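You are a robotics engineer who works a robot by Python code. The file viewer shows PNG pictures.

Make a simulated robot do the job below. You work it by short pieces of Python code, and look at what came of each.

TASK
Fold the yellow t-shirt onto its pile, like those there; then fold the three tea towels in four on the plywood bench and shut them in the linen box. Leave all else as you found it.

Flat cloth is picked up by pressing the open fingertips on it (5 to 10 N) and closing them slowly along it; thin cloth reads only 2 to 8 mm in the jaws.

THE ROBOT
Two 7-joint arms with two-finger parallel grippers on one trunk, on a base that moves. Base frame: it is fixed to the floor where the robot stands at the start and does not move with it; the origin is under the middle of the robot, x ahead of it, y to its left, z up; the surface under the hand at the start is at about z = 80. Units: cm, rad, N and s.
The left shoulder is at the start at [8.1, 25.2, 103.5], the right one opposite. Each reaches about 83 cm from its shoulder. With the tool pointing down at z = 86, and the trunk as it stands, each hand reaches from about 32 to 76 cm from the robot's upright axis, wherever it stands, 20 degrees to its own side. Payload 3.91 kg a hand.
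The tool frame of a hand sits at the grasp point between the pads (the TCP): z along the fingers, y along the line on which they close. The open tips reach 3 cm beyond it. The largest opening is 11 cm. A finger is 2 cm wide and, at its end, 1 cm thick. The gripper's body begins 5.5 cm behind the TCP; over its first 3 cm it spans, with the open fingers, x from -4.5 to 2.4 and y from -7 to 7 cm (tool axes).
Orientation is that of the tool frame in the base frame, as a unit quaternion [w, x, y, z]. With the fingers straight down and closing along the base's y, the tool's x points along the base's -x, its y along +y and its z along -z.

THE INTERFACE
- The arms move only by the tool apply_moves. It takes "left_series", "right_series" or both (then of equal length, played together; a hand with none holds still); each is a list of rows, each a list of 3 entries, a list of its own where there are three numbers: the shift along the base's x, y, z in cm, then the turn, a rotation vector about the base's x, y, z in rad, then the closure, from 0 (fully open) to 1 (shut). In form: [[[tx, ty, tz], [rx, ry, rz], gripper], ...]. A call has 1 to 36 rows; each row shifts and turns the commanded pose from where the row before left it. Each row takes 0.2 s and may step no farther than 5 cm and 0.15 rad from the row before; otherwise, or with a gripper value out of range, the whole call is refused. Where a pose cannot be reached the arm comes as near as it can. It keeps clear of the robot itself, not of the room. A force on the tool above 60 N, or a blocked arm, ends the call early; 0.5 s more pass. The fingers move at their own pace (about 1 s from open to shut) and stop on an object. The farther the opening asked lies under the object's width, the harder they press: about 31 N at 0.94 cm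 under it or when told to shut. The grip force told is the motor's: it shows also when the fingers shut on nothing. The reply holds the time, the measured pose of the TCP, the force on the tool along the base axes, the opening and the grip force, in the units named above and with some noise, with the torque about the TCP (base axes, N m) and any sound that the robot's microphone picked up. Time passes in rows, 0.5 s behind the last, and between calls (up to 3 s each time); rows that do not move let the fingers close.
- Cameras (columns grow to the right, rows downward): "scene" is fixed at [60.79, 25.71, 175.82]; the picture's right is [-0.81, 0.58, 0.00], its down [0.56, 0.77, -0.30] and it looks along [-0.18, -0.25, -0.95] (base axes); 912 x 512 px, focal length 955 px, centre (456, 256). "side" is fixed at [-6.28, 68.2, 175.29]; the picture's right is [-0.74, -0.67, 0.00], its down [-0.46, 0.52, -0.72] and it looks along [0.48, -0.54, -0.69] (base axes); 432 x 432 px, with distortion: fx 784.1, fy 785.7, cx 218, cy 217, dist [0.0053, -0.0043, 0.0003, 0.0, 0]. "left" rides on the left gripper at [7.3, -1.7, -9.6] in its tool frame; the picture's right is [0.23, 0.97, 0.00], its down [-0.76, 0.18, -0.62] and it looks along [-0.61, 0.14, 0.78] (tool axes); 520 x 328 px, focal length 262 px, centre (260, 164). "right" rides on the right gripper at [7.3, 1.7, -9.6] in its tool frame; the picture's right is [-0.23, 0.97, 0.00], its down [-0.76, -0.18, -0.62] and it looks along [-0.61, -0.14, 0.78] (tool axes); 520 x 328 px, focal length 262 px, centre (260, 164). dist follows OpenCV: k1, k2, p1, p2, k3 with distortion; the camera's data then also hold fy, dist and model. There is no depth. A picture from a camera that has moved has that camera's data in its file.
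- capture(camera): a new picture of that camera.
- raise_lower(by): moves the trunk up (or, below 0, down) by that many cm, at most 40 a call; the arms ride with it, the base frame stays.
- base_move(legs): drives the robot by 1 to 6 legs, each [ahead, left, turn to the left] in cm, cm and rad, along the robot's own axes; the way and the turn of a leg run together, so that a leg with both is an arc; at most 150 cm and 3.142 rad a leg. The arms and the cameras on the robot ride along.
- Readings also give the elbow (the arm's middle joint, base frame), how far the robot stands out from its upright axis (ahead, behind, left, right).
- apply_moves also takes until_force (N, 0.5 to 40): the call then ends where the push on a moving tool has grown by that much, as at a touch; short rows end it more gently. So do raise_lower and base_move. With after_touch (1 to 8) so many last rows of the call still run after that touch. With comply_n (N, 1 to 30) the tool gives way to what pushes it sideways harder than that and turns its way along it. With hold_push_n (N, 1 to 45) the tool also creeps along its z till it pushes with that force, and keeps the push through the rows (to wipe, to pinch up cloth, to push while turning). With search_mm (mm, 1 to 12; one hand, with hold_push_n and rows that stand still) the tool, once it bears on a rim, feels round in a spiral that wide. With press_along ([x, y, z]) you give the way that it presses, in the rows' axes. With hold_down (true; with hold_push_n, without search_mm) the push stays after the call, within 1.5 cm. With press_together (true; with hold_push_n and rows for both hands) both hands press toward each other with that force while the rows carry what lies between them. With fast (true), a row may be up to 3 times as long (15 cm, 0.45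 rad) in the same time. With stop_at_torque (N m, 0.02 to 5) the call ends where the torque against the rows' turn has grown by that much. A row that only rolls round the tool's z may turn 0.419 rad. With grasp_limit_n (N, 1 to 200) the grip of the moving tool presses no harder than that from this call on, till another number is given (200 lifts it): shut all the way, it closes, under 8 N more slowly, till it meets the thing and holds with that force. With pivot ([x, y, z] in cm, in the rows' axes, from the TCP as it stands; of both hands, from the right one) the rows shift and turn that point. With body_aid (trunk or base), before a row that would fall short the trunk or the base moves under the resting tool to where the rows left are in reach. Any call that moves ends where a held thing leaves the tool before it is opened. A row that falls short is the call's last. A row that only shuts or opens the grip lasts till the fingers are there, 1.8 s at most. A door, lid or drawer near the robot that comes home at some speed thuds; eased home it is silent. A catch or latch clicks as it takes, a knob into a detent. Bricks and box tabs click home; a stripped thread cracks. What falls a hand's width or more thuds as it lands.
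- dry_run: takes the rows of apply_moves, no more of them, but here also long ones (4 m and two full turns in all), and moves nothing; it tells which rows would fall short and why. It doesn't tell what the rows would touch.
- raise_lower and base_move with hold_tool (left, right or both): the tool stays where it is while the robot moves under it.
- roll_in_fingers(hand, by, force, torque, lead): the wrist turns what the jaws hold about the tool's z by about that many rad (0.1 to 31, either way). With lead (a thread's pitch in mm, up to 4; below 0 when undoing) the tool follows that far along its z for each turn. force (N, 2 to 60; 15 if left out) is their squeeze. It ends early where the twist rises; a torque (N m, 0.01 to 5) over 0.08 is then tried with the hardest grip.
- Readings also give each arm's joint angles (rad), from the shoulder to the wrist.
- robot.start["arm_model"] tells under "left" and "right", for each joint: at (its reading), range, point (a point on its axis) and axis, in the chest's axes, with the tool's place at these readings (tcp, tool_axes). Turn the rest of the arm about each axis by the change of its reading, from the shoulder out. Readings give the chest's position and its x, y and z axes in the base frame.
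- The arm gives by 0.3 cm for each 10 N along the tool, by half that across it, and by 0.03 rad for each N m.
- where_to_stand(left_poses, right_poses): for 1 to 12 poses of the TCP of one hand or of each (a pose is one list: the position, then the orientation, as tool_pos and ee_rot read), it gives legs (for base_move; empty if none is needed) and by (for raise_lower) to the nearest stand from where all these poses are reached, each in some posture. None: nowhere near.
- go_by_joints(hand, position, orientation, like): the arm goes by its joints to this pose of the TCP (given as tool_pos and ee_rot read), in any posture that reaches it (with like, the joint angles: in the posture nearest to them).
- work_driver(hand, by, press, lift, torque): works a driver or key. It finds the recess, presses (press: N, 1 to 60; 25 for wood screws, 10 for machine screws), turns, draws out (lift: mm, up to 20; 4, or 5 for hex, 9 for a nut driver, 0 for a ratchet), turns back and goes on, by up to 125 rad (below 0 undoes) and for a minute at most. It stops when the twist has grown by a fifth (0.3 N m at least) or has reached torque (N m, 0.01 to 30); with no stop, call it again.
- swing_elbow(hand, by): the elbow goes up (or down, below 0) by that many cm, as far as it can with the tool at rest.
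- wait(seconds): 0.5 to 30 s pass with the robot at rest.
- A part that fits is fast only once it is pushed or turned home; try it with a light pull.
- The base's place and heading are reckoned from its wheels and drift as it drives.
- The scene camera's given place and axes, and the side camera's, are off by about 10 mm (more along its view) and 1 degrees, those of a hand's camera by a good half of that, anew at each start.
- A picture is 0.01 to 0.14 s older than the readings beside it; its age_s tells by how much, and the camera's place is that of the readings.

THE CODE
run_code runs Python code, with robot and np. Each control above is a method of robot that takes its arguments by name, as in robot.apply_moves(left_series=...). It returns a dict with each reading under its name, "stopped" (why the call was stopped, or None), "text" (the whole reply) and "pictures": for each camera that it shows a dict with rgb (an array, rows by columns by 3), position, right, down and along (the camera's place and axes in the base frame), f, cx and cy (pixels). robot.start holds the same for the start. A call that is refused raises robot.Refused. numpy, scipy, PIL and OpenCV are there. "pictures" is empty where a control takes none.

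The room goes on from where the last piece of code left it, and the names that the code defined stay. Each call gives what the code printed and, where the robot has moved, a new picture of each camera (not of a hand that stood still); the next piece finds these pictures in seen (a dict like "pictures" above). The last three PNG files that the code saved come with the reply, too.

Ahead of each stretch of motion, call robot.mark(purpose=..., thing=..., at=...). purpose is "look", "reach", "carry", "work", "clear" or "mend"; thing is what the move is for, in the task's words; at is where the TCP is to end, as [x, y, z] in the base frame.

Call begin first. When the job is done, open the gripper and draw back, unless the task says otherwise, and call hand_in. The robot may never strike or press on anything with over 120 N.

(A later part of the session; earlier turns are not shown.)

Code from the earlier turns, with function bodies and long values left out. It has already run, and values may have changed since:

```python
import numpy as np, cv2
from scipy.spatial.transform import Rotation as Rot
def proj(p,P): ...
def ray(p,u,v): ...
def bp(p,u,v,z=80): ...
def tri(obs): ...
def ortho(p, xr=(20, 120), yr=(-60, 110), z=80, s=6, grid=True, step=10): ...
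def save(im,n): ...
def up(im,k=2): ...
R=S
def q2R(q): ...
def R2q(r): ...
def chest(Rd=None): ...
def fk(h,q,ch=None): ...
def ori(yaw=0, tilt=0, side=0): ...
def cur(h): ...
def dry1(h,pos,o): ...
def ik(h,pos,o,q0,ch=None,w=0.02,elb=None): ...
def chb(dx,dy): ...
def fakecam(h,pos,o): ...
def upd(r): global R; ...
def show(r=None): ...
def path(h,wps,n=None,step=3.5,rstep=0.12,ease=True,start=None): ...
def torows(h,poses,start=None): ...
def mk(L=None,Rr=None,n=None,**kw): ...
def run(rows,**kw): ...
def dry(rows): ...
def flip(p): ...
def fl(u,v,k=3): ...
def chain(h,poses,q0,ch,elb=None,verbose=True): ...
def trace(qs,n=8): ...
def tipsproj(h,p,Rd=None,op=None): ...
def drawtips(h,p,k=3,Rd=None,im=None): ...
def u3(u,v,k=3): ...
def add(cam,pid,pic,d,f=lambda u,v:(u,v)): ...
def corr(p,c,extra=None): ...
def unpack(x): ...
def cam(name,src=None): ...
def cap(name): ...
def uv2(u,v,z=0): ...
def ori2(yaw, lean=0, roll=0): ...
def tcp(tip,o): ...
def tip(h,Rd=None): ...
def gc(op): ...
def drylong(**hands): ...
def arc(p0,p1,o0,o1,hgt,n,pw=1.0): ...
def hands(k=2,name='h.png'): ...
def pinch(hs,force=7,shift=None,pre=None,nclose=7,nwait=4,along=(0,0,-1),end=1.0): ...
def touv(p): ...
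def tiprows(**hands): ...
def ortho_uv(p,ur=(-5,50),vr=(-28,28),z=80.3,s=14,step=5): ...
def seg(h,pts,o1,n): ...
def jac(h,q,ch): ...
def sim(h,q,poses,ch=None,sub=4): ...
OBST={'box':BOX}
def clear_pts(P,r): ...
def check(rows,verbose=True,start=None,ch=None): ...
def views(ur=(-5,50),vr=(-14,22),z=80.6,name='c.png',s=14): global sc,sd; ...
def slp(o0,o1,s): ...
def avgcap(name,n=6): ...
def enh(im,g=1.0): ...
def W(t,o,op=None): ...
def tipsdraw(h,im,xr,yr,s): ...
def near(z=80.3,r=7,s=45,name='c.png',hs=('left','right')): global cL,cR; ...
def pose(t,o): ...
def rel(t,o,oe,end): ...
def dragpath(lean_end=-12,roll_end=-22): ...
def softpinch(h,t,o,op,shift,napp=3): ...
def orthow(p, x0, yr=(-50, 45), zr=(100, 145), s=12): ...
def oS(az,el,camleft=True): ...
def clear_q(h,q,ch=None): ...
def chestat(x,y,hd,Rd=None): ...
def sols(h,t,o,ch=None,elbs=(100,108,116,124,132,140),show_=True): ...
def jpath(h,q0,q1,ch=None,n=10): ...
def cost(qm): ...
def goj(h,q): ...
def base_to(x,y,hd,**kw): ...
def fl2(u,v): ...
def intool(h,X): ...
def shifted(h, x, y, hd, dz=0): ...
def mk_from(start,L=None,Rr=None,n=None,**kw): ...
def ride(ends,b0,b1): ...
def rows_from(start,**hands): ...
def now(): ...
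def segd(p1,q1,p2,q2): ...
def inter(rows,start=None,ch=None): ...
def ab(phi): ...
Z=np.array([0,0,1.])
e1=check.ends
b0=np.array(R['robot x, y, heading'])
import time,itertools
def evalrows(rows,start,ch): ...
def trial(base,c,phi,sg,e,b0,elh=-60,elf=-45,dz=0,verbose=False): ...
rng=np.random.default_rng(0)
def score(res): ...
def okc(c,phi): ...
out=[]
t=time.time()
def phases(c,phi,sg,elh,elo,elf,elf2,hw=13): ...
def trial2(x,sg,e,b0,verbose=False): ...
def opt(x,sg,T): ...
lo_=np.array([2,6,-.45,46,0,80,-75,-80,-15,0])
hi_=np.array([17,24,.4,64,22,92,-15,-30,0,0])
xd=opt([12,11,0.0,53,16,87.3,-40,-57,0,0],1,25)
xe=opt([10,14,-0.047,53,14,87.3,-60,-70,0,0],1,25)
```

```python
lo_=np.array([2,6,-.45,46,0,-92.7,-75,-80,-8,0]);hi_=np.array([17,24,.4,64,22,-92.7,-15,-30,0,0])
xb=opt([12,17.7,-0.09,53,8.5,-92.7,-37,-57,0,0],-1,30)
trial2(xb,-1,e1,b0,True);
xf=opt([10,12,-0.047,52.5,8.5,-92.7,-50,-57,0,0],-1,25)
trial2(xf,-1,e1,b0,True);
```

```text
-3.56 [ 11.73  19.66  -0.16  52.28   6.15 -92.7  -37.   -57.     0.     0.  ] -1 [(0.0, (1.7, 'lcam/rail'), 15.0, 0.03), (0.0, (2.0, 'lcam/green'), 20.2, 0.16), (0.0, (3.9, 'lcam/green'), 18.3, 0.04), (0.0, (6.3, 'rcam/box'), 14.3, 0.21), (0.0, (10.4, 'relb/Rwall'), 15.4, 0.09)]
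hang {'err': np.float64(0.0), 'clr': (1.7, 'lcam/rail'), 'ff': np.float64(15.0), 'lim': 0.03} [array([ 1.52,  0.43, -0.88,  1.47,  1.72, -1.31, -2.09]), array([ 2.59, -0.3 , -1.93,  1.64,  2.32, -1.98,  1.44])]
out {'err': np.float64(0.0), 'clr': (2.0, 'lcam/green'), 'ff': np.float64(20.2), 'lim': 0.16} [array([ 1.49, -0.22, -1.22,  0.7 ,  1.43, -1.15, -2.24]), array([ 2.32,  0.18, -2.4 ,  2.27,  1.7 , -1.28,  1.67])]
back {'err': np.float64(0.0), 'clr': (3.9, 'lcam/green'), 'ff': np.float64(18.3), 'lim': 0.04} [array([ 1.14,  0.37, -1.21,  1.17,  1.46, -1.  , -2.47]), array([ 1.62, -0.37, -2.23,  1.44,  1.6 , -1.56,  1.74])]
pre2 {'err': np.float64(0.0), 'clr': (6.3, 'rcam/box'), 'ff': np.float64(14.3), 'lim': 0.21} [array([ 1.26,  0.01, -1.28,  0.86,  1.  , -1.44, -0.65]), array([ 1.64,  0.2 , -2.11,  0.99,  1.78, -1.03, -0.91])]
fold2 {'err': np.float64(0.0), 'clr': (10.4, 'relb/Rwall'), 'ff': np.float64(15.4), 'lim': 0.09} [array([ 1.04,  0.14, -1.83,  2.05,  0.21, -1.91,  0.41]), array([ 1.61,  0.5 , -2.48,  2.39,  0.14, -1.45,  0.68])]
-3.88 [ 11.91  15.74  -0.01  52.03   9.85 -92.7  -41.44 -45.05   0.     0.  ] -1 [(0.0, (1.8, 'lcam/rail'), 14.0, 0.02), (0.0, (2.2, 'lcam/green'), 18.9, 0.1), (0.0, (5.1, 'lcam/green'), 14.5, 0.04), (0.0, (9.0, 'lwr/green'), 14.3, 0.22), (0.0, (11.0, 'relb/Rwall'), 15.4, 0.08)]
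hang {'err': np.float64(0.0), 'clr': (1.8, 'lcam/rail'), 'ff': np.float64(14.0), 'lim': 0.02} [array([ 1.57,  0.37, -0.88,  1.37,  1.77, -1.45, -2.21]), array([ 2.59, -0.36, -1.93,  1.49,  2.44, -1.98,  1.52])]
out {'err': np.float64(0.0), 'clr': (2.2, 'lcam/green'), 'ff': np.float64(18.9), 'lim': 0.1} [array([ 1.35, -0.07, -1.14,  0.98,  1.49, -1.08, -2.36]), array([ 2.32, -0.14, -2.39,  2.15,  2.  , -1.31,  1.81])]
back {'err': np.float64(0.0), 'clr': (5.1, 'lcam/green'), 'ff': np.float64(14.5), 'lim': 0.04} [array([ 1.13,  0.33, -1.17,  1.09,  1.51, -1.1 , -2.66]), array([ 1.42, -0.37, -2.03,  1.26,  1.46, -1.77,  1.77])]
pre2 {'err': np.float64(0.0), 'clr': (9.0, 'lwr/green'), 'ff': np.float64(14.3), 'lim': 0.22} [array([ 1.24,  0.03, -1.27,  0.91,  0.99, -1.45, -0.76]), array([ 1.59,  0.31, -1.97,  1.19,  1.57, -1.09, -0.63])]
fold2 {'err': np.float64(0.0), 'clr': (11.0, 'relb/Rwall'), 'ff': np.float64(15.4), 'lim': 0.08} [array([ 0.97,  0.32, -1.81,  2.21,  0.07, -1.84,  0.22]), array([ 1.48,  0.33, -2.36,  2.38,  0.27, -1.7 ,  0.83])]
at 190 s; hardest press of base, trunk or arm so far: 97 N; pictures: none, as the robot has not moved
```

```python
for ph in(-60,-48):
    lo_=np.array([2,6,-.45,46,0,ph-8,-80,-85,-8,0]);hi_=np.array([17,24,.4,64,22,ph+8,-15,-30,0,0])
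    xg=opt([13,14,0.1,55,13,ph,-56,-66,0,0],-1,27)
    trial2(xg,-1,e1,b0,True);globals()['xg%d'%-ph]=xg
```

```text
-1.44 [ 13.4    9.95   0.39  55.25  16.42 -55.51 -60.55 -30.    -1.29   0.  ] -1 [(0.0, (4.1, 'rbody/rail'), 16.0, 0.03), (0.0, (5.2, 'lbody/green'), 21.4, 0.1), (0.0, (7.6, 'lbody/green'), 20.7, 0.16), (0.0, (4.2, 'rfore2/green'), 15.4, 0.31), (0.0, (6.3, 'rcam/box'), 15.4, 0.02)]
hang {'err': np.float64(0.0), 'clr': (4.1, 'rbody/rail'), 'ff': np.float64(16.0), 'lim': 0.03} [array([ 1.65,  0.2 , -0.84,  1.39,  1.42, -1.74, -1.82]), array([ 2.4 ,  0.12, -1.58,  1.97,  2.18, -1.92,  1.58])]
out {'err': np.float64(0.0), 'clr': (5.2, 'lbody/green'), 'ff': np.float64(21.4), 'lim': 0.1} [array([ 1.15, -0.09, -0.88,  1.04,  1.27, -0.89, -2.29]), array([ 2.04,  0.15, -2.32,  2.21,  1.58, -1.87,  1.77])]
back {'err': np.float64(0.0), 'clr': (7.6, 'lbody/green'), 'ff': np.float64(20.7), 'lim': 0.16} [array([ 0.97,  0.36, -0.99,  1.37,  1.17, -1.1 , -2.24]), array([ 1.63, -0.24, -2.19,  1.71,  1.48, -1.61,  1.8 ])]
pre2 {'err': np.float64(0.0), 'clr': (4.2, 'rfore2/green'), 'ff': np.float64(15.4), 'lim': 0.31} [array([ 1.09, -0.05, -0.94,  0.99,  0.66, -1.63, -0.58]), array([ 1.68,  0.26, -2.11,  1.08,  1.77, -1.03, -0.99])]
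fold2 {'err': np.float64(0.0), 'clr': (6.3, 'rcam/box'), 'ff': np.float64(15.4), 'lim': 0.02} [array([ 1.12, -0.06, -1.88,  1.93,  0.39, -1.99,  0.63]), array([ 1.61,  0.8 , -2.46,  2.46,  0.  , -1.29,  0.4 ])]
-1.49 [ 12.42  13.43   0.26  54.7   16.11 -43.97 -36.2  -44.     0.     0.  ] -1 [(0.0, (3.9, 'lelb/Lwall'), 18.5, 0.02), (0.0, (4.2, 'lbody/green'), 25.8, 0.09), (0.0, (6.4, 'lelb/Lwall'), 25.9, 0.2), (0.0, (5.9, 'rwr/green'), 15.4, 0.22), (0.0, (4.6, 'relb/Rwall'), 15.4, 0.03)]
hang {'err': np.float64(0.0), 'clr': (3.9, 'lelb/Lwall'), 'ff': np.float64(18.5), 'lim': 0.02} [array([ 1.39,  0.59, -0.8 ,  2.  ,  1.28, -1.27, -1.38]), array([ 2.53, -0.05, -1.73,  2.15,  2.05, -1.98,  1.43])]
out {'err': np.float64(0.0), 'clr': (4.2, 'lbody/green'), 'ff': np.float64(25.8), 'lim': 0.09} [array([ 1.27,  0.08, -1.11,  1.23,  1.  , -0.95, -1.63]), array([ 2.16,  0.34, -2.39,  2.3 ,  1.22, -1.61,  1.39])]
back {'err': np.float64(0.0), 'clr': (6.4, 'lelb/Lwall'), 'ff': np.float64(25.9), 'lim': 0.2} [array([ 0.94,  0.6 , -1.19,  1.7 ,  0.92, -0.9 , -1.62]), array([ 1.64, -0.2 , -2.29,  1.92,  1.25, -1.59,  1.73])]
pre2 {'err': np.float64(0.0), 'clr': (5.9, 'rwr/green'), 'ff': np.float64(15.4), 'lim': 0.22} [array([ 0.98,  0.13, -0.95,  1.28,  0.68, -1.69, -0.18]), array([ 1.62,  0.04, -2.14,  0.83,  1.86, -1.05, -1.37])]
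fold2 {'err': np.float64(0.0), 'clr': (4.6, 'relb/Rwall'), 'ff': np.float64(15.4), 'lim': 0.03} [array([ 1.2 , -0.28, -1.94,  1.64,  0.68, -1.97,  0.99]), array([ 1.63,  1.02, -2.36,  2.3 ,  0.06, -0.79, -0.08])]
at 190 s; hardest press of base, trunk or arm so far: 97 N; pictures: none, as the robot has not moved
```

```python
def trial3(x,e,b0,verbose=False):
    base=x[:3];c=x[3:5];phi,elh,elo=x[5:8];base2=x[8:11];sg=1
    ch=chestat(*base);e=ride(e,b0,base);res=[]
    a,b=ab(phi);cc=np.array([c[0],c[1],0.]);P=lambda s,t,z:cc+a*s+b*t+Z*z
    ph=phases(c,phi,sg,elh,elo,-48,-50)
    ph.insert(3,('up',[W(P(-9,11,93),oS(phi-20,-80))],[W(P(-11,-12,97),oS(phi-20,-80,False))]))
    ph[4]=('pre2',ph[4][1][-1:],ph[4][2][-1:])
    for nm,L,Rr in ph:
        if nm=='pre2':
            e=ride(e,base,base2);ch=chestat(*base2)
        r=mk_from(e,L=L,Rr=Rr,step=7,rstep=0.3);m,e=evalrows(r,e,ch);res.append((nm,m))
        if verbose: print(nm,m,[np.round(v[2],2) for v in e.values()])
    s=sum(min(0,m['clr'][0]-4.5)*0.5+min(0,m['ff']-15)*0.5+min(0,m['lim']-0.25)*8*(0.3 if n=='hang' else 1)-m['err'] for n,m in res)
    Pc=np.array([P(s_,t,0) for s_ in(-10.5,12) for t in(-14.5,14.5)])
    s+=2*(min(0,Pc[:,0].min()-37)+min(0,Pc[:,1].min()+11)+min(0,35-Pc[:,1].max()))-0.03*np.linalg.norm(base[:2]-base2[:2])
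    trial3.e=e
    return s,res
lo_=np.array([0,6,-.45,46,0,-3,-75,-80,0,6,-.6]);hi_=np.array([17,24,.45,64,22,45,-15,-30,16,28,.2])
def opt3(x,T):
    x=np.array(x,float);s,res=trial3(x,e1,b0);t=time.time();sd_=np.array([1.5,1.5,.05,1.5,1.5,4,8,8,1.5,1.5,.05])
    while time.time()-t<T and s<-0.1:
        y=np.clip(x+sd_*rng.normal(size=11)*(rng.random(11)<0.4),lo_,hi_);s2,r2_=trial3(y,e1,b0)
        if s2>s: x,s,res=y,s2,r2_
    print(round(s,2),np.round(x,2));trial3(x,e1,b0,True);return x
x3=opt3([10,14,0.1,55,14,20,-45,-55,12,20,-.4],55)
```

```text
-11.01 [  0.    22.57  -0.09  56.07  11.47   9.97 -40.67 -47.68  15.17  19.89  -0.31]
hang {'err': np.float64(0.0), 'clr': (7.7, 'relb/Rwall'), 'ff': np.float64(22.1), 'lim': 0.04} [array([ 1.98,  0.27, -1.45,  2.01,  0.99, -1.95,  0.24]), array([ 1.51,  0.85, -0.92,  2.09,  0.98, -1.47, -0.77])]
out {'err': np.float64(0.0), 'clr': (7.0, 'rbody/green'), 'ff': np.float64(26.0), 'lim': 0.15} [array([ 1.64,  0.27, -1.68,  1.33,  0.73, -1.29, -0.06]), array([ 1.37,  0.38, -1.13,  1.12,  0.81, -0.97, -1.11])]
back {'err': np.float64(0.0), 'clr': (4.4, 'rcam/box'), 'ff': np.float64(26.0), 'lim': 0.42} [array([ 1.33,  0.21, -1.91,  1.75,  0.37, -1.59,  0.5 ]), array([ 0.84,  0.83, -1.18,  1.85,  0.32, -0.89, -0.62])]
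up {'err': np.float64(0.0), 'clr': (8.6, 'rcam/box'), 'ff': np.float64(23.4), 'lim': 0.26} [array([ 1.57,  0.31, -1.62,  1.72,  1.19, -1.45, -0.22]), array([ 1.24,  0.67, -1.04,  1.83,  1.05, -1.75, -0.52])]
pre2 {'err': np.float64(0.0), 'clr': (5.7, 'rbody/box'), 'ff': np.float64(14.4), 'lim': 0.2} [array([ 1.42, -0.21, -1.68,  0.55,  1.41, -1.26, -1.86]), array([ 0.88,  0.4 , -1.06,  1.72,  0.78, -1.72,  0.55])]
fold2 {'err': np.float64(4.1), 'clr': (-0.1, 'lelb/Lwall'), 'ff': np.float64(14.5), 'lim': 0.02} [array([ 1.21,  1.07, -1.65,  1.9 ,  1.29, -0.45, -1.86]), array([ 1.08, -0.38, -1.65,  1.11,  0.84, -1.99,  1.15])]
at 190 s; hardest press of base, trunk or arm so far: 97 N; pictures: none, as the robot has not moved
```

```python
def rel2w(b,x,y,z): return np.array([b[0]+x*np.cos(b[2])-y*np.sin(b[2]),b[1]+x*np.sin(b[2])+y*np.cos(b[2]),z])
STAND=np.array([12.4,13.4,0.26]);hd0=np.degrees(b0[2])
for Lr,Rr_,az,el in[((54,8),(50,-17),-20,-30),((54,10),(48,-14.5),-25,-25),((55,10),(50,-15),-15,-15),((54,12),(46,-12),-30,-30)]:
    rA=mk(L=[W(rel2w(b0,*Lr,123),oS(hd0+az*0.5,el))],Rr=[W(rel2w(b0,*Rr_,123),oS(hd0+az,el,False))],step=3.5)
    m,eA=evalrows(rA,now(),chest());print(Lr,Rr_,m,rel2w(STAND,*Lr,0),rel2w(STAND,*Rr_,0))
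    s,res=trial2(np.array([*STAND,54.7,16.1,-44,-36,-44,0,0]),-1,eA,b0);print(round(s,2),[(float(m['err']),m['clr'],float(m['ff']),m['lim']) for n,m in res])
```

```text
(54, 8) (50, -17) {'err': np.float64(0.0), 'clr': (6.8, 'relb/Rwall'), 'ff': np.float64(21.1), 'lim': 0.03} [62.53 35.01  0.  ] [65.09  9.83  0.  ]
-33.95 [(13.0, (2.5, 'lelb/Lwall'), 22.2, 0.02), (11.8, (4.2, 'lbody/green'), 25.9, 0.02), (0.0, (5.4, 'lelb/Lwall'), 26.0, 0.03), (0.0, (5.9, 'rwr/green'), 14.9, 0.03), (1.7, (4.8, 'rcam/box'), 8.6, 0.02)]
(54, 10) (48, -14.5) {'err': np.float64(0.0), 'clr': (7.8, 'relb/Rwall'), 'ff': np.float64(20.2), 'lim': 0.03} [62.01 36.95  0.  ] [62.51 11.73  0.  ]
-35.6 [(13.4, (1.0, 'lelb/Lwall'), 22.0, 0.02), (11.9, (3.2, 'lelb/Lwall'), 26.0, 0.02), (0.0, (4.6, 'lelb/Lwall'), 26.0, 0.03), (0.0, (5.9, 'rwr/green'), 14.9, 0.03), (1.7, (4.8, 'rcam/box'), 8.6, 0.02)]
(55, 10) (50, -15) {'err': np.float64(0.0), 'clr': (7.1, 'relb/Rwall'), 'ff': np.float64(21.5), 'lim': 0.08} [62.98 37.2   0.  ] [64.58 11.76  0.  ]
-37.3 [(15.0, (0.6, 'lelb/Lwall'), 22.0, 0.02), (11.6, (2.8, 'lelb/Lwall'), 26.0, 0.02), (0.0, (4.4, 'lelb/Lwall'), 26.0, 0.03), (0.0, (5.7, 'lelb/Lwall'), 14.9, 0.03), (1.7, (4.8, 'rcam/box'), 8.6, 0.02)]
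(54, 12) (46, -12) {'err': np.float64(4.0), 'clr': (8.2, 'relb/Rwall'), 'ff': np.float64(19.5), 'lim': 0.02} [61.5  38.88  0.  ] [59.94 13.63  0.  ]
-37.25 [(15.1, (0.6, 'lelb/Lwall'), 24.6, 0.02), (11.6, (3.1, 'lelb/Lwall'), 26.0, 0.02), (0.0, (4.6, 'lelb/Lwall'), 26.0, 0.03), (0.0, (5.9, 'rwr/green'), 14.9, 0.03), (1.7, (4.8, 'rcam/box'), 8.6, 0.02)]
at 190 s; hardest press of base, trunk or arm so far: 97 N; pictures: none, as the robot has not moved
```

```python
def trial4(x,e,b0,verbose=False,sg=-1):
    base=x[:3];c=x[3:5];phi,elh,elo=x[5:8];base2=x[8:11]
    ch=chestat(*base);e=ride(e,b0,base);res=[];hw=13
    a,b=ab(phi);cc=np.array([c[0],c[1],0.]);P=lambda s,t,z:cc+a*s+b*t+Z*z;az2=phi-90*sg
    ph=phases(c,phi,sg,elh,elo,-48,-52)[:4]
    ph.append(('lift',[W(P(7.7*sg,-6*sg,91),oS(az2,-85))],[W(P(-7.7*sg,-6*sg,91),oS(az2,-85,False))]))
    ph.append(('down',[W(P(7.7*sg,8*sg,90),oS(az2,-65)),W(P(7.7*sg,13*sg,83),oS(az2,-55))],[W(P(-7.7*sg,8*sg,90),oS(az2,-65,False)),W(P(-7.7*sg,13*sg,83),oS(az2,-55,False))]))
    for nm,L,Rr in ph:
        if nm=='down':
            e=ride(e,base,base2);ch=chestat(*base2)
            if verbose: print('after turn',[np.round([(v[0]-cc)@a,(v[0]-cc)@b],1) for v in e.values()])
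        r=mk_from(e,L=L,Rr=Rr,step=7,rstep=0.3);m,e=evalrows(r,e,ch);res.append((nm,m))
        if verbose: print(nm,m,[np.round(v[2],2) for v in e.values()])
    s=sum(min(0,m['clr'][0]-4.5)*0.5+min(0,m['ff']-15)*0.5+min(0,m['lim']-0.2)*8*(0.3 if n=='hang' else 1)-m['err'] for n,m in res)
    Pc=np.array([P(s_,t,0) for s_ in(-10.5,12) for t in(-14.5,14.5)])
    s+=2*(min(0,Pc[:,0].min()-37)+min(0,Pc[:,1].min()+11)+min(0,35-Pc[:,1].max()))-0.03*np.linalg.norm(base[:2]-base2[:2])
    trial4.e=e
    return s,res
lo_=np.array([0,6,-.45,46,0,-30,-75,-80,0,6,-.6]);hi_=np.array([17,24,.45,64,22,10,-10,-30,17,28,.3])
def opt4(x,T,sg=-1):
    x=np.array(x,float);s,res=trial4(x,e1,b0,sg=sg);t=time.time();sd_=np.array([1.5,1.5,.05,1.5,1.5,4,8,8,1.5,1.5,.05])
    while time.time()-t<T and s<-0.1:
        y=np.clip(x+sd_*rng.normal(size=11)*(rng.random(11)<0.4),lo_,hi_);s2,r2_=trial4(y,e1,b0,sg=sg)
        if s2>s: x,s,res=y,s2,r2_
    print(round(s,2),np.round(x,2));trial4(x,e1,b0,True,sg=sg);return x
x4=opt4([8,14,0.1,54,10,-15,-35,-55,9,14,-.2],55)
```

```text
-4.25 [  9.53   7.69   0.37  54.75  15.14 -30.   -29.03 -45.37   9.7    8.99  -0.28]
hang {'err': np.float64(0.0), 'clr': (7.8, 'lelb/Lwall'), 'ff': np.float64(19.1), 'lim': 0.03} [array([ 1.36,  0.63, -0.86,  2.06,  1.09, -1.12, -1.21]), array([ 2.56,  0.01, -1.83,  2.26,  1.86, -1.98,  1.32])]
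out {'err': np.float64(0.0), 'clr': (5.2, 'lbody/green'), 'ff': np.float64(26.0), 'lim': 0.09} [array([ 1.34,  0.04, -1.15,  1.1 ,  0.98, -0.91, -1.53]), array([ 2.18,  0.46, -2.42,  2.21,  1.07, -1.51,  1.12])]
back {'err': np.float64(0.0), 'clr': (8.6, 'lcam/bench'), 'ff': np.float64(26.0), 'lim': 0.2} [array([ 0.92,  0.62, -1.23,  1.71,  0.76, -0.75, -1.4 ]), array([ 1.62, -0.14, -2.35,  1.94,  1.11, -1.69,  1.62])]
pre2 {'err': np.float64(0.0), 'clr': (6.9, 'rwr/green'), 'ff': np.float64(14.9), 'lim': 0.21} [array([ 1.  ,  0.08, -0.92,  1.2 ,  0.65, -1.67, -0.1 ]), array([ 1.51, -0.14, -2.08,  0.36,  1.92, -1.16, -1.76])]
lift {'err': np.float64(0.0), 'clr': (6.6, 'rwr/green'), 'ff': np.float64(15.4), 'lim': 0.07} [array([ 1.09,  0.08, -1.04,  1.56,  0.74, -1.94,  0.22]), array([ 1.91,  0.31, -2.17,  1.37,  1.81, -0.98, -1.29])]
after turn [array([  7.2, -16.9]), array([ 19.5, -26.2])]
down {'err': np.float64(0.0), 'clr': (3.9, 'rcam/box'), 'ff': np.float64(14.5), 'lim': 0.04} [array([ 1.33,  0.08, -1.87,  1.75,  1.05, -1.96,  1.55]), array([ 1.66,  0.28, -2.15,  1.55,  1.41, -0.35, -1.52])]
at 190 s; hardest press of base, trunk or arm so far: 97 N; pictures: none, as the robot has not moved
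```

```python
def trial5(x,e,b0,verbose=False,sg=-1,el2=-58):
    base=x[:3];c=x[3:5];phi,elh,elo,D=x[5:9];base2=base+[0,0,D]
    ch=chestat(*base);e=ride(e,b0,base);res=[];hw=13
    a,b=ab(phi);cc=np.array([c[0],c[1],0.]);P=lambda s,t,z:cc+a*s+b*t+Z*z;az2=phi-90*sg
    ph=phases(c,phi,sg,elh,elo,-48,-52)[:4]
    Rz=Rot.from_euler('z',-D/2);B=np.array([base[0],base[1],0]);pre=lambda p:Rz.apply(p-B)+B
    ph.append(('lift',[W(pre(P(7.7*sg,0,90.5)),Rz*oS(az2,-80))],[W(pre(P(-7.7*sg,0,90.5)),Rz*oS(az2,-80,False))]))
    ph.append(('down',[W(P(7.7*sg,13*sg,83),oS(az2,el2))],[W(P(-7.7*sg,13*sg,83),oS(az2,el2,False))]))
    for nm,L,Rr in ph:
        if nm=='down':
            e=ride(e,base,base2);ch=chestat(*base2)
        r=mk_from(e,L=L,Rr=Rr,step=7,rstep=0.3);m,e=evalrows(r,e,ch);res.append((nm,m))
        if verbose: print(nm,m,[np.round(v[2],2) for v in e.values()])
    s=sum(min(0,m['clr'][0]-4.5)*0.5+min(0,m['ff']-14.5)*0.5+min(0,m['lim']-0.2)*8*(0.3 if n=='hang' else 1)-m['err'] for n,m in res)
    Pc=np.array([P(s_,t,0) for s_ in(-10.5,12) for t in(-14.5,14.5)])
    s+=2*(min(0,Pc[:,0].min()-37)+min(0,Pc[:,1].min()+11)+min(0,35-Pc[:,1].max()))
    trial5.e=e
    return s,res
def opt5(x,T,sg):
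    x=np.array(x,float);s,res=trial5(x,e1,b0,sg=sg);t=time.time();sd_=np.array([1.5,1.5,.05,1.5,1.5,4,8,8,.03])
    while time.time()-t<T and s<-0.1:
        y=np.clip(x+sd_*rng.normal(size=9)*(rng.random(9)<0.4),lo_,hi_);s2,r2_=trial5(y,e1,b0,sg=sg)
        if s2>s: x,s,res=y,s2,r2_
    print(round(s,2),np.round(x,2));trial5(x,e1,b0,True,sg=sg);return x
lo_=np.array([0,6,-.45,46,0,-20,-75,-80,-.36]);hi_=np.array([17,24,.45,64,22,5,-10,-30,-.2])
x5=opt5([8,14,0.1,54,12,-10,-30,-55,-.33],28,-1)
lo_=np.array([0,6,-.45,46,0,-10,-75,-80,.2]);hi_=np.array([17,24,.45,64,22,20,-10,-30,.36])
x6=opt5([8,16,-0.15,54,12,5,-30,-55,.33],28,1)
```

```text
-6.74 [ 12.74  11.43   0.15  51.91  15.19 -16.6  -54.72 -58.59  -0.36]
hang {'err': np.float64(0.0), 'clr': (6.6, 'rbody/rail'), 'ff': np.float64(20.4), 'lim': 0.02} [array([ 1.5 ,  0.58, -0.72,  2.36,  1.27, -1.98, -0.55]), array([ 2.25,  0.33, -1.36,  2.43,  1.79, -1.97,  0.94])]
out {'err': np.float64(0.0), 'clr': (7.7, 'lbody/green'), 'ff': np.float64(26.0), 'lim': 0.06} [array([ 1.24,  0.37, -1.08,  1.67,  0.75, -1.42, -0.93]), array([ 1.81,  0.68, -1.86,  2.16,  0.93, -1.55,  0.43])]
back {'err': np.float64(0.0), 'clr': (4.9, 'lelb/Lwall'), 'ff': np.float64(26.0), 'lim': 0.02} [array([ 0.59,  0.86, -1.24,  2.22,  0.03, -1.05, -0.57]), array([ 1.36,  0.04, -2.29,  2.17,  0.57, -1.98,  1.26])]
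pre2 {'err': np.float64(0.0), 'clr': (7.1, 'lelb/Lwall'), 'ff': np.float64(14.8), 'lim': 0.03} [array([ 0.66,  0.39, -0.83,  1.85,  0.62, -1.85,  0.47]), array([ 1.52, -0.26, -2.03,  0.64,  1.74, -1.14, -1.78])]
lift {'err': np.float64(0.0), 'clr': (11.6, 'rwr/green'), 'ff': np.float64(15.3), 'lim': 0.09} [array([ 1.25,  0.36, -1.45,  2.07,  1.07, -1.91,  1.38]), array([ 1.81,  0.14, -2.  ,  1.48,  1.65, -0.98, -1.56])]
down {'err': np.float64(0.0), 'clr': (4.2, 'relb/Rwall'), 'ff': np.float64(14.7), 'lim': 0.03} [array([ 1.26, -0.12, -1.79,  1.52,  1.11, -1.97,  1.67]), array([ 1.57,  0.46, -2.  ,  1.62,  1.57, -0.54, -1.97])]
-16.32 [  9.06  19.71  -0.12  51.54  12.48  17.94 -21.59 -35.35   0.36]
hang {'err': np.float64(4.1), 'clr': (1.5, 'relb/Rwall'), 'ff': np.float64(21.0), 'lim': 0.02} [array([ 0.47, -0.38, -1.08,  2.44, -1.44, -1.99, -1.3 ]), array([ 1.05,  0.82, -0.54,  2.47,  0.7 , -1.37, -0.83])]
out {'err': np.float64(0.7), 'clr': (6.3, 'relb/Rwall'), 'ff': np.float64(26.0), 'lim': 0.02} [array([ 0.39, -0.14, -0.48,  2.07, -0.74, -1.57, -0.94]), array([ 0.93,  0.45, -0.85,  1.78,  0.41, -1.05, -1.04])]
back {'err': np.float64(0.0), 'clr': (4.8, 'rcam/box'), 'ff': np.float64(26.0), 'lim': 0.24} [array([-0.14, -0.09, -0.83,  2.04, -0.97, -1.5 , -0.51]), array([ 0.39,  0.84, -0.88,  2.15,  0.2 , -0.96, -0.87])]
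pre2 {'err': np.float64(3.4), 'clr': (6.7, 'rbody/box'), 'ff': np.float64(13.8), 'lim': 0.03} [array([ 1.36, -0.37, -1.41,  0.38,  1.14, -1.32, -1.93]), array([ 0.64,  0.36, -0.66,  1.76,  0.56, -1.86,  0.28])]
lift {'err': np.float64(0.0), 'clr': (10.1, 'rbody/box'), 'ff': np.float64(14.0), 'lim': 0.07} [array([ 1.38,  0.03, -1.36,  1.22,  1.17, -1.44, -1.74]), array([ 1.19,  0.47, -1.34,  2.07,  1.02, -1.92,  1.21])]
down {'err': np.float64(0.0), 'clr': (6.6, 'lelb/Lwall'), 'ff': np.float64(13.4), 'lim': 0.05} [array([ 1.11,  0.35, -1.3 ,  1.47,  1.22, -1.02, -2.1 ]), array([ 1.29,  0.02, -1.79,  1.62,  1.1 , -1.96,  1.63])]
at 190 s; hardest press of base, trunk or arm so far: 97 N; pictures: none, as the robot has not moved
```

```python
QS={'left':[1.3,0.2,-1.4,1.4,1.0,-1.4,0.0],'right':[1.3,0.2,-1.4,1.4,1.0,-1.4,0.0]}
def startq(h,t,o,ch,elb):
    best=None
    for q7 in(-1.5,1.0):
        q0=list(QS[h]);q0[6]=q7
        q,ep,er,pts=ik(h,tcp(t,o),o,q0,ch,w=0.005,elb=elb)
        if best is None or ep+20*er<best[1]: best=(q,ep+20*er)
        if best[1]<0.05: break
    return best
def trial6(x,sg,verbose=False,el2=-58):
    base=x[:3];c=x[3:5];phi,eL,eR=x[5:8];ch=chestat(*base)
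    a,b=ab(phi);cc=np.array([c[0],c[1],0.]);P=lambda s,t,z:cc+a*s+b*t+Z*z;az2=phi-90*sg
    e={};er=0
    for h,s_,cl,el in(('left',7.7*sg,True,eL),('right',-7.7*sg,False,eR)):
        o=oS(az2,-90,cl);t=P(s_,-13*sg,80.3);q,k=startq(h,t,o,ch,el);er+=k;e[h]=(tcp(t,o),o,q)
    if verbose: print([np.round(v[2],2) for v in e.values()])
    r=mk_from(e,L=[W(P(7.7*sg,-12*sg,84),oS(az2,-90)),W(P(7.7*sg,0,92),oS(az2,-82)),W(P(7.7*sg,13*sg,83),oS(az2,el2))],Rr=[W(P(-7.7*sg,-12*sg,84),oS(az2,-90,False)),W(P(-7.7*sg,0,92),oS(az2,-82,False)),W(P(-7.7*sg,13*sg,83),oS(az2,el2,False))],step=6,rstep=.3)
    m,e=evalrows(r,e,ch)
    if verbose: print(m,[np.round(v[2],2) for v in e.values()])
    s=min(0,m['clr'][0]-4)*0.5+min(0,m['ff']-14.5)*0.5+min(0,m['lim']-0.15)*8-m['err']-er
    Pc=np.array([P(s_,t,0) for s_ in(-10.5,12) for t in(-14.5,14.5)])
    s+=2*(min(0,Pc[:,0].min()-37)+min(0,Pc[:,1].min()+11)+min(0,35-Pc[:,1].max()))
    return s
def opt6(x,T,sg):
    x=np.array(x,float);s=trial6(x,sg);t=time.time();sd_=np.array([1.5,1.5,.06,1.5,1.5,4,4,4])
    while time.time()-t<T and s<-0.1:
        y=np.clip(x+sd_*rng.normal(size=8)*(rng.random(8)<0.4),lo_,hi_);s2=trial6(y,sg)
        if s2>s: x,s=y,s2
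    print(round(s,2),np.round(x,2),sg);trial6(x,sg,True);return x
lo_=np.array([0,6,-.5,46,0,-25,100,100]);hi_=np.array([18,24,.5,64,22,0,135,135])
y1=opt6([14,12,0,52,14,-20,120,120],28,-1)
lo_=np.array([0,6,-.5,46,0,-5,100,100]);hi_=np.array([18,24,.5,64,22,22,135,135])
y2=opt6([14,16,-.1,52,10,15,120,120],28,1)
```

```text
-0.84 [ 18.    12.65   0.02  53.31  15.85 -20.32 123.48 118.99] -1
[array([ 1.82,  0.52, -2.4 ,  2.04,  1.17, -0.85,  1.28]), array([ 1.55, -0.38, -2.19,  0.67,  1.87, -1.08, -1.72])]
{'err': np.float64(0.0), 'clr': (4.0, 'relb/Rwall'), 'ff': np.float64(15.4), 'lim': 0.05} [array([ 1.27, -0.35, -1.93,  1.49,  1.12, -1.93,  1.59]), array([ 1.76,  0.74, -2.34,  2.04,  0.74, -0.38, -0.97])]
-0.81 [ 13.51  16.    -0.13  52.    10.57  18.98 114.89 116.72] 1
[array([ 1.49, -0.38, -2.16,  0.45,  1.9 , -1.13, -1.85]), array([ 1.55,  0.6 , -1.99,  1.87,  1.2 , -1.12,  0.94])]
{'err': np.float64(0.0), 'clr': (5.4, 'lelb/Lwall'), 'ff': np.float64(15.1), 'lim': 0.05} [array([ 1.76,  0.78, -2.33,  1.99,  0.82, -0.36, -1.03]), array([ 1.25, -0.36, -1.88,  1.41,  1.01, -1.95,  1.42])]
at 190 s; hardest press of base, trunk or arm so far: 97 N; pictures: none, as the robot has not moved
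```

```python
def trial7(x,verbose=False,two=False):
    base=x[:3];c=x[3:5];phi,elh,elo,eL,eR=x[5:10];base2=x[10:13] if two else base;sg=1
    ch=chestat(*base);res=[];hw=13
    a,b=ab(phi);cc=np.array([c[0],c[1],0.]);P=lambda s,t,z:cc+a*s+b*t+Z*z;az2=phi-90
    e={};er=0
    for h,t_,cl,el in(('left',hw,True,eL),('right',-hw,False,eR)):
        o=oS(phi,elh,cl);t=P(-6,t_,119.5);q,k=startq(h,t,o,ch,el);er+=k;e[h]=(tcp(t,o),o,q)
    if verbose: print('start',er,[np.round(v[2],2) for v in e.values()])
    ph=phases(c,phi,sg,elh,elo,-52,-58)[1:]
    if two:
        ph.insert(2,('up',[W(P(-9,11,93),oS(phi-20,-80))],[W(P(-11,-12,97),oS(phi-20,-80,False))]));ph[3]=('pre2',ph[3][1][-1:],ph[3][2][-1:])
    for nm,L,Rr in ph:
        if nm=='pre2' and two: e=ride(e,base,base2);ch=chestat(*base2)
        r=mk_from(e,L=L,Rr=Rr,step=7,rstep=0.3);m,e=evalrows(r,e,ch);res.append((nm,m))
        if verbose: print(nm,m,[np.round(v[2],2) for v in e.values()])
    s=sum(min(0,m['clr'][0]-4)*0.5+min(0,m['ff']-14.5)*0.5+min(0,m['lim']-0.15)*8-m['err'] for n,m in res)-er
    Pc=np.array([P(s_,t,0) for s_ in(-10.5,12) for t in(-14.5,14.5)])
    s+=2*(min(0,Pc[:,0].min()-37)+min(0,Pc[:,1].min()+11)+min(0,35-Pc[:,1].max()))
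    trial7.e=e
    return s
def opt7(x,T,two=False):
    x=np.array(x,float);s=trial7(x,two=two);t=time.time();sd_=np.array([1.5,1.5,.05,1.5,1.5,4,8,8,4,4,1.5,1.5,.05*two])
    while time.time()-t<T and s<-0.1:
        y=np.clip(x+sd_*rng.normal(size=13)*(rng.random(13)<0.35),lo_,hi_);s2=trial7(y,two=two)
        if s2>s: x,s=y,s2
    print(round(s,2),np.round(x,2));trial7(x,True,two);return x
lo_=np.array([0,6,-.5,46,0,15,-75,-80,100,100,0,6,-.5]);hi_=np.array([18,24,.5,64,22,55,-10,-30,150,150,18,24,.5])
z1=opt7([12,16,-.15,54,11,32,-40,-50,142,125,0,10,0],100)
```

```text
-3.33 [  9.41  19.21  -0.24  53.45  14.78  29.62 -14.34 -58.9  135.78 108.61   3.25  12.25   0.  ]
start 0.028374517240403182 [array([ 2.63, -0.2 , -1.92,  2.33,  1.79, -1.99,  1.41]), array([ 1.04,  0.73, -0.7 ,  2.32,  0.73, -0.98, -1.03])]
out {'err': np.float64(0.0), 'clr': (4.4, 'rbody/green'), 'ff': np.float64(26.0), 'lim': 0.12} [array([ 2.26,  0.52, -2.41,  2.16,  1.19, -1.24,  0.85]), array([ 1.37,  0.05, -1.1 ,  1.13,  0.92, -1.23, -1.41])]
back {'err': np.float64(0.0), 'clr': (2.3, 'rcam/box'), 'ff': np.float64(26.0), 'lim': 0.17} [array([ 1.68, -0.16, -2.4 ,  2.03,  1.06, -1.59,  1.6 ]), array([ 0.82,  0.68, -1.15,  1.88,  0.6 , -0.9 , -1.2 ])]
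pre2 {'err': np.float64(0.0), 'clr': (6.0, 'rcam/box'), 'ff': np.float64(14.5), 'lim': 0.16} [array([ 1.49, -0.24, -2.12,  0.3 ,  1.95, -1.17, -1.84]), array([ 0.87,  0.17, -0.83,  1.41,  0.59, -1.76,  0.02])]
fold2 {'err': np.float64(0.0), 'clr': (1.5, 'lelb/Lwall'), 'ff': np.float64(15.4), 'lim': 0.03} [array([ 1.74,  0.97, -2.33,  2.06,  0.55, -0.46, -0.66]), array([ 1.19, -0.36, -1.83,  1.37,  0.77, -1.94,  1.05])]
at 190 s; hardest press of base, trunk or arm so far: 97 N; pictures: none, as the robot has not moved
```

```python
z2=opt7([5,13,.1,54,13,27,-40,-55,135,120,13,18,-.2],110,True)
```

```text
-3.14 [  6.88  19.09   0.05  52.89  15.05  21.38 -45.52 -45.27 149.64 124.58  13.11  20.51  -0.2 ]
start 9.222196445960973e-06 [array([ 2.66,  0.13, -1.84,  2.22,  1.63, -1.48,  0.73]), array([ 1.71,  1.06, -1.07,  2.38,  1.22, -1.46, -0.6 ])]
out {'err': np.float64(0.0), 'clr': (4.5, 'relb/Rwall'), 'ff': np.float64(26.0), 'lim': 0.2} [array([ 2.16,  0.12, -2.37,  1.85,  0.98, -1.16,  0.72]), array([ 1.38,  0.66, -1.34,  1.69,  0.71, -1.  , -0.74])]
back {'err': np.float64(0.0), 'clr': (3.9, 'relb/Rwall'), 'ff': np.float64(26.0), 'lim': 0.15} [array([ 1.74, -0.22, -2.42,  1.97,  0.86, -1.46,  1.26]), array([ 0.93,  1.02, -1.48,  2.14,  0.22, -0.94, -0.4 ])]
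up {'err': np.float64(0.0), 'clr': (4.4, 'relb/Rwall'), 'ff': np.float64(23.4), 'lim': 0.24} [array([ 2.08,  0.1 , -2.17,  2.08,  1.39, -0.99,  0.39]), array([ 1.34,  0.89, -1.26,  2.22,  1.16, -1.65, -0.29])]
pre2 {'err': np.float64(0.0), 'clr': (5.3, 'relb/Rwall'), 'ff': np.float64(14.5), 'lim': 0.18} [array([ 1.54, -0.22, -2.09,  0.62,  1.82, -1.12, -1.72]), array([ 1.06,  0.51, -1.29,  1.74,  0.95, -1.56,  0.56])]
fold2 {'err': np.float64(0.0), 'clr': (-0.1, 'lelb/Lwall'), 'ff': np.float64(15.4), 'lim': 0.02} [array([ 1.69,  0.92, -2.26,  2.05,  0.73, -0.44, -0.97]), array([ 1.18, -0.37, -1.84,  1.38,  0.87, -1.98,  1.27])]
at 190 s; hardest press of base, trunk or arm so far: 97 N; pictures: none, as the robot has not moved
```

```python
def phases8(c,phi,elo,dh,hw=13,d1=12,d2=15,elf=-55,elf2=-58):
    a,b=ab(phi);c=np.array([c[0],c[1],0.]);P=lambda s,t,z:c+a*s+b*t+Z*z;az2=phi-90
    return [('out',[W(P(13,hw,98),oS(phi-dh,elo))],[W(P(13,-hw,98),oS(phi-d1,elo,False))]),
     ('back',[W(P(2,hw,93),oS(phi-d1,(elo+elf)/2)),W(P(-9.3,hw,82),oS(phi-d1,elf))],[W(P(2,-hw,93),oS(phi-d1,(elo+elf)/2,False)),W(P(-9.3,-hw,82),oS(phi-d1,elf,False))]),
     ('pre2',[W(P(4.5,0,90),oS((phi+az2)/2,-75)),W(P(7.7,-13,81),oS(az2,-90))],[W(P(-9,-13,90),oS((phi+az2)/2,-75,False)),W(P(-7.7,-13,81),oS(az2,-90,False))]),
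     ('fold2',[W(P(7.7,0,93),oS(az2+d2/2,(elf2-90)/2)),W(P(7.7,13,83),oS(az2+d2,elf2))],[W(P(-7.7,0,93),oS(az2+d2/2,(elf2-90)/2,False)),W(P(-7.7,13,83),oS(az2+d2,elf2,False))])]
def trial8(x,verbose=False):
    base=x[:3];c=x[3:5];phi,elh,elo,eL,eR,dh=x[5:11]
    ch=chestat(*base);res=[];hw=13
    a,b=ab(phi);cc=np.array([c[0],c[1],0.]);P=lambda s,t,z:cc+a*s+b*t+Z*z
    e={};er=0
    for h,t_,cl,el,d in(('left',hw,True,eL,dh),('right',-hw,False,eR,15)):
        o=oS(phi-d,elh,cl);t=P(-6,t_,119.5);q,k=startq(h,t,o,ch,el);er+=k;e[h]=(tcp(t,o),o,q)
    trial8.e0=e
    if verbose: print('start',er,[np.round(v[2],2) for v in e.values()],[fk(h,v[2],ch)[2][3] for h,v in e.items()])
    for nm,L,Rr in phases8(c,phi,elo,dh):
        r=mk_from(e,L=L,Rr=Rr,step=7,rstep=0.3);m,e=evalrows(r,e,ch);res.append((nm,m))
        if verbose: print(nm,m,[np.round(v[2],2) for v in e.values()])
    s=sum(min(0,m['clr'][0]-4)*0.5+min(0,m['ff']-14.5)*0.5+min(0,m['lim']-0.18)*8-m['err'] for n,m in res)-er
    Pc=np.array([P(s_,t,0) for s_ in(-10.5,12) for t in(-14.5,14.5)])
    s+=2*(min(0,Pc[:,0].min()-37)+min(0,Pc[:,1].min()+11)+min(0,35-Pc[:,1].max()))
    trial8.e=e
    return s
def opt8(x,T):
    x=np.array(x,float);s=trial8(x);t=time.time();sd_=np.array([1.5,1.5,.05,1.5,1.5,4,8,8,4,4,5])
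    while time.time()-t<T and s<-0.05:
        y=np.clip(x+sd_*rng.normal(size=11)*(rng.random(11)<0.35),lo_,hi_);s2=trial8(y)
        if s2>s: x,s=y,s2
    print(round(s,2),np.round(x,2));trial8(x,True);return x
lo_=np.array([0,6,-.5,46,0,15,-75,-80,100,100,0]);hi_=np.array([18,24,.5,64,22,55,-10,-30,150,150,35])
z3=opt8([10,17,-.2,54,14,33,-30,-55,136,115,25],110)
```

```text
-0.71 [ 13.23  24.    -0.34  55.5   15.42  36.7  -38.86 -44.01 147.26 127.47   5.5 ]
start 1.0496546293384736e-05 [array([ 2.55, -0.03, -1.72,  2.18,  1.96, -1.91,  1.31]), array([ 1.87,  0.77, -1.39,  2.1 ,  1.19, -1.04, -0.82])] [array([ 44.96,  35.28, 147.26]), array([ 24.27, -29.11, 127.47])]
out {'err': np.float64(0.0), 'clr': (4.5, 'rbody/green'), 'ff': np.float64(23.4), 'lim': 0.16} [array([ 2.18,  0.31, -2.4 ,  2.29,  1.14, -1.56,  1.29]), array([ 1.57,  0.18, -1.61,  1.33,  0.96, -0.74, -0.96])]
back {'err': np.float64(0.0), 'clr': (3.6, 'rcam/box'), 'ff': np.float64(25.0), 'lim': 0.18} [array([ 1.65, -0.22, -2.33,  1.97,  1.12, -1.58,  1.58]), array([ 1.34,  0.67, -1.76,  1.78,  0.7 , -0.7 , -0.86])]
pre2 {'err': np.float64(0.0), 'clr': (5.7, 'lwr/green'), 'ff': np.float64(15.4), 'lim': 0.27} [array([ 1.56, -0.07, -2.09,  0.61,  1.87, -1.11, -1.49]), array([ 1.33,  0.29, -1.55,  1.3 ,  1.19, -1.36,  0.07])]
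fold2 {'err': np.float64(0.0), 'clr': (3.3, 'lelb/Lwall'), 'ff': np.float64(15.4), 'lim': 0.18} [array([ 1.68,  0.83, -2.38,  2.28,  0.19, -0.98,  0.16]), array([ 1.3 , -0.2 , -1.99,  1.78,  0.69, -1.82,  0.88])]
at 190 s; hardest press of base, trunk or arm so far: 97 N; pictures: none, as the robot has not moved
```

```python
STAND=np.array([13.2,23.5,-0.345]);CC=np.array([55.5,15.2,0]);PHI=36.
a_,b_=ab(PHI);PP=lambda s,t,z:CC+a_*s+b_*t+Z*z
chS=chestat(*STAND);b0=np.array(R['robot x, y, heading'])
def seqsim(e,ch,ph,verbose=True):
    for nm,L,Rr in ph:
        r=mk_from(e,L=L,Rr=Rr,step=4,rstep=0.14);m,e=evalrows(r,e,ch)
        if verbose: print('  ',nm,m,[np.round(v[2],2) for v in e.values()],[np.round(fk(h,v[2],ch)[2][3]) for h,v in e.items()])
    return e
for Lr,Rr_,azL,azR,elL,elR in[((48,8),(52,-17),-30,-20,-55,-40),((46,10),(53,-14.5),-45,-15,-40,-40),((52,8),(54,-17),-20,-20,-70,-40)]:
    print(Lr,Rr_,azL,elL)
    e=seqsim(now(),chest(),[('A',[W(rel2w(b0,*Lr,122),oS(azL,elL))],[W(rel2w(b0,*Rr_,122),oS(azR,elR,False))])])
    e=ride(e,b0,STAND);print('  ',[np.round(v[0]) for v in e.values()])
    e=seqsim(e,chS,[('hang',[W(PP(-6,13,119.5),oS(PHI-8,-40))],[W(PP(-6,-13,119.5),oS(PHI-15,-40,False))])])
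```

```text
(48, 8) (52, -17) -30 -55
   A {'err': np.float64(0.0), 'clr': (3.4, 'relb/Rwall'), 'ff': np.float64(22.6), 'lim': 0.05} [array([ 1.69,  0.41, -0.96,  2.  ,  1.09, -1.95, -0.44]), array([ 1.48,  0.56, -0.81,  2.14,  0.72, -1.92, -0.54])] [array([ 44.,  42., 123.]), array([ 15., -30., 118.])]
   [array([ 60.,  16., 124.]), array([ 54.,  -9., 124.])]
   hang {'err': np.float64(0.0), 'clr': (10.4, 'relb/Rwall'), 'ff': np.float64(22.8), 'lim': 0.02} [array([ 2.46,  0.02, -1.65,  2.23,  1.91, -1.98,  1.32]), array([ 1.38,  0.52, -0.78,  2.09,  1.01, -1.51, -1.03])] [array([ 47.,  35., 145.]), array([ 28., -25., 115.])]
(46, 10) (53, -14.5) -45 -40
   A {'err': np.float64(0.0), 'clr': (3.3, 'relb/Rwall'), 'ff': np.float64(23.2), 'lim': 0.18} [array([ 1.68,  0.73, -1.04,  2.29,  1.07, -1.54, -0.56]), array([ 1.53,  0.56, -0.88,  2.1 ,  0.77, -1.82, -0.56])] [array([ 42.,  52., 123.]), array([ 15., -30., 119.])]
   [array([ 58.,  19., 124.]), array([ 56.,  -7., 124.])]
   hang {'err': np.float64(0.0), 'clr': (9.2, 'lelb/Lwall'), 'ff': np.float64(24.0), 'lim': 0.03} [array([ 2.46,  0.02, -1.65,  2.23,  1.91, -1.98,  1.32]), array([ 1.42,  0.56, -0.84,  2.09,  1.04, -1.46, -1.01])] [array([ 47.,  35., 145.]), array([ 28., -26., 116.])]
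(52, 8) (54, -17) -20 -70
   A {'err': np.float64(0.0), 'clr': (3.5, 'relb/Rwall'), 'ff': np.float64(22.4), 'lim': 0.04} [array([ 1.83,  0.32, -1.09,  1.59,  1.28, -1.95, -0.43]), array([ 1.5 ,  0.56, -0.84,  2.07,  0.72, -1.87, -0.56])] [array([ 44.,  39., 128.]), array([ 15., -30., 118.])]
   [array([ 64.,  14., 125.]), array([ 56., -10., 124.])]
   hang {'err': np.float64(0.0), 'clr': (10.3, 'relb/Rwall'), 'ff': np.float64(21.0), 'lim': 0.02} [array([ 2.46,  0.02, -1.65,  2.23,  1.91, -1.98,  1.32]), array([ 1.39,  0.54, -0.8 ,  2.09,  1.02, -1.49, -1.02])] [array([ 47.,  35., 145.]), array([ 28., -25., 115.])]
at 190 s; hardest press of base, trunk or arm so far: 97 N; pictures: none, as the robot has not moved
```

```python
rows=mk(L=[W(rel2w(b0,47,9.5,123),oS(-25,-38))],Rr=[W(rel2w(b0,53,-14.8,123),oS(-15,-38,False))],step=3.0)
if check(rows)>1.5 and dry(rows):
    run(rows);print(R['left_opening'],R['right_opening'],R['stopped'],R['left_joint angles'],R['right_joint angles'],tip('left'),tip('right'))
    if not R['stopped']:
        base_to(*STAND);print(R['robot x, y, heading'],R['stopped'],tip('left'),tip('right'))
```

```text
left clear {} elbow end [ 43.87  43.89 121.37] zmin 110.3 maxerr 0.0 q [ 1.62  0.47 -0.97  2.25  0.8  -1.97 -0.33]
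right clear {'Rwall': (3.3, 'elb')} elbow end [ 15.18 -29.85 119.18] zmin 106.0 maxerr 0.0 q [ 1.53  0.57 -0.87  2.11  0.75 -1.82 -0.56]
12 rows: every row is in reach
0.19 0.25 None [1.595, 0.449, -0.948, 2.25, 0.77, -1.993, -0.349] [1.546, 0.579, -0.89, 2.11, 0.771, -1.801, -0.55] [ 47.36  12.55 123.03] [ 44.74 -12.31 123.03]
[13.4, 23.34, -0.344] None [ 60.78  16.59 122.96] [ 58.18  -8.29 122.98]
at 196 s; hardest press of base, trunk or arm so far: 97 N; pictures: scene, right, left, side
```

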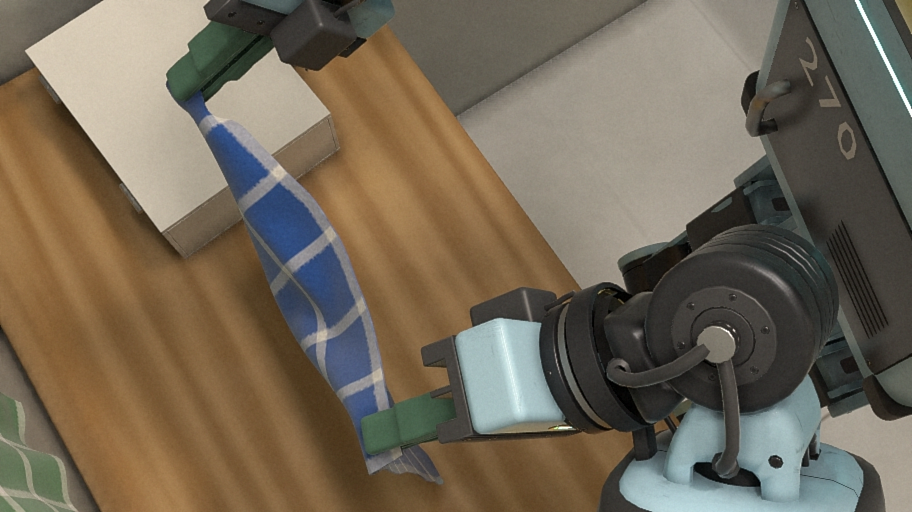

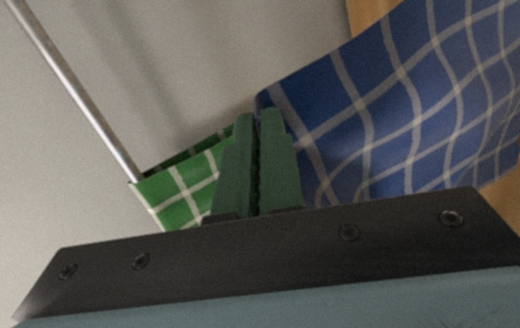

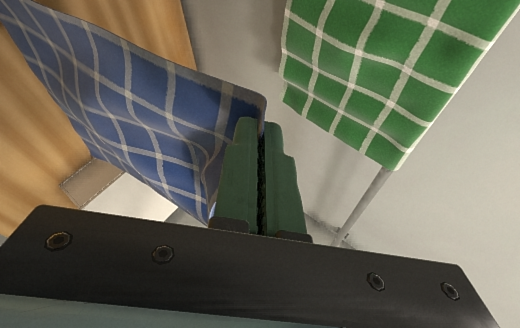

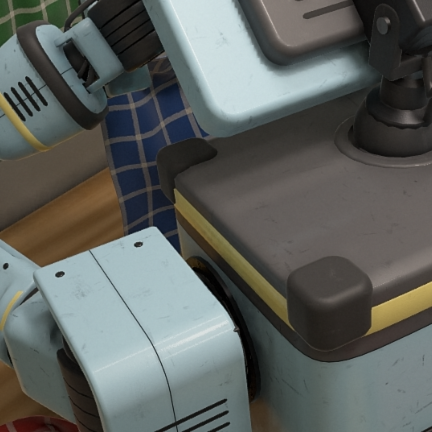

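```python
cL=avgcap('left',4);cR=avgcap('right',4);sc=avgcap('scene',3);sd=avgcap('side',3)
save(np.vstack([up(enh(cL['rgb']),2),up(enh(cR['rgb']),2)]),'a.png');save(up(enh(sc['rgb'][40:512,120:520]),3),'b.png')
```

```text
at 199 s; hardest press of base, trunk or arm so far: 97 N; pictures: a.png, b.png
```

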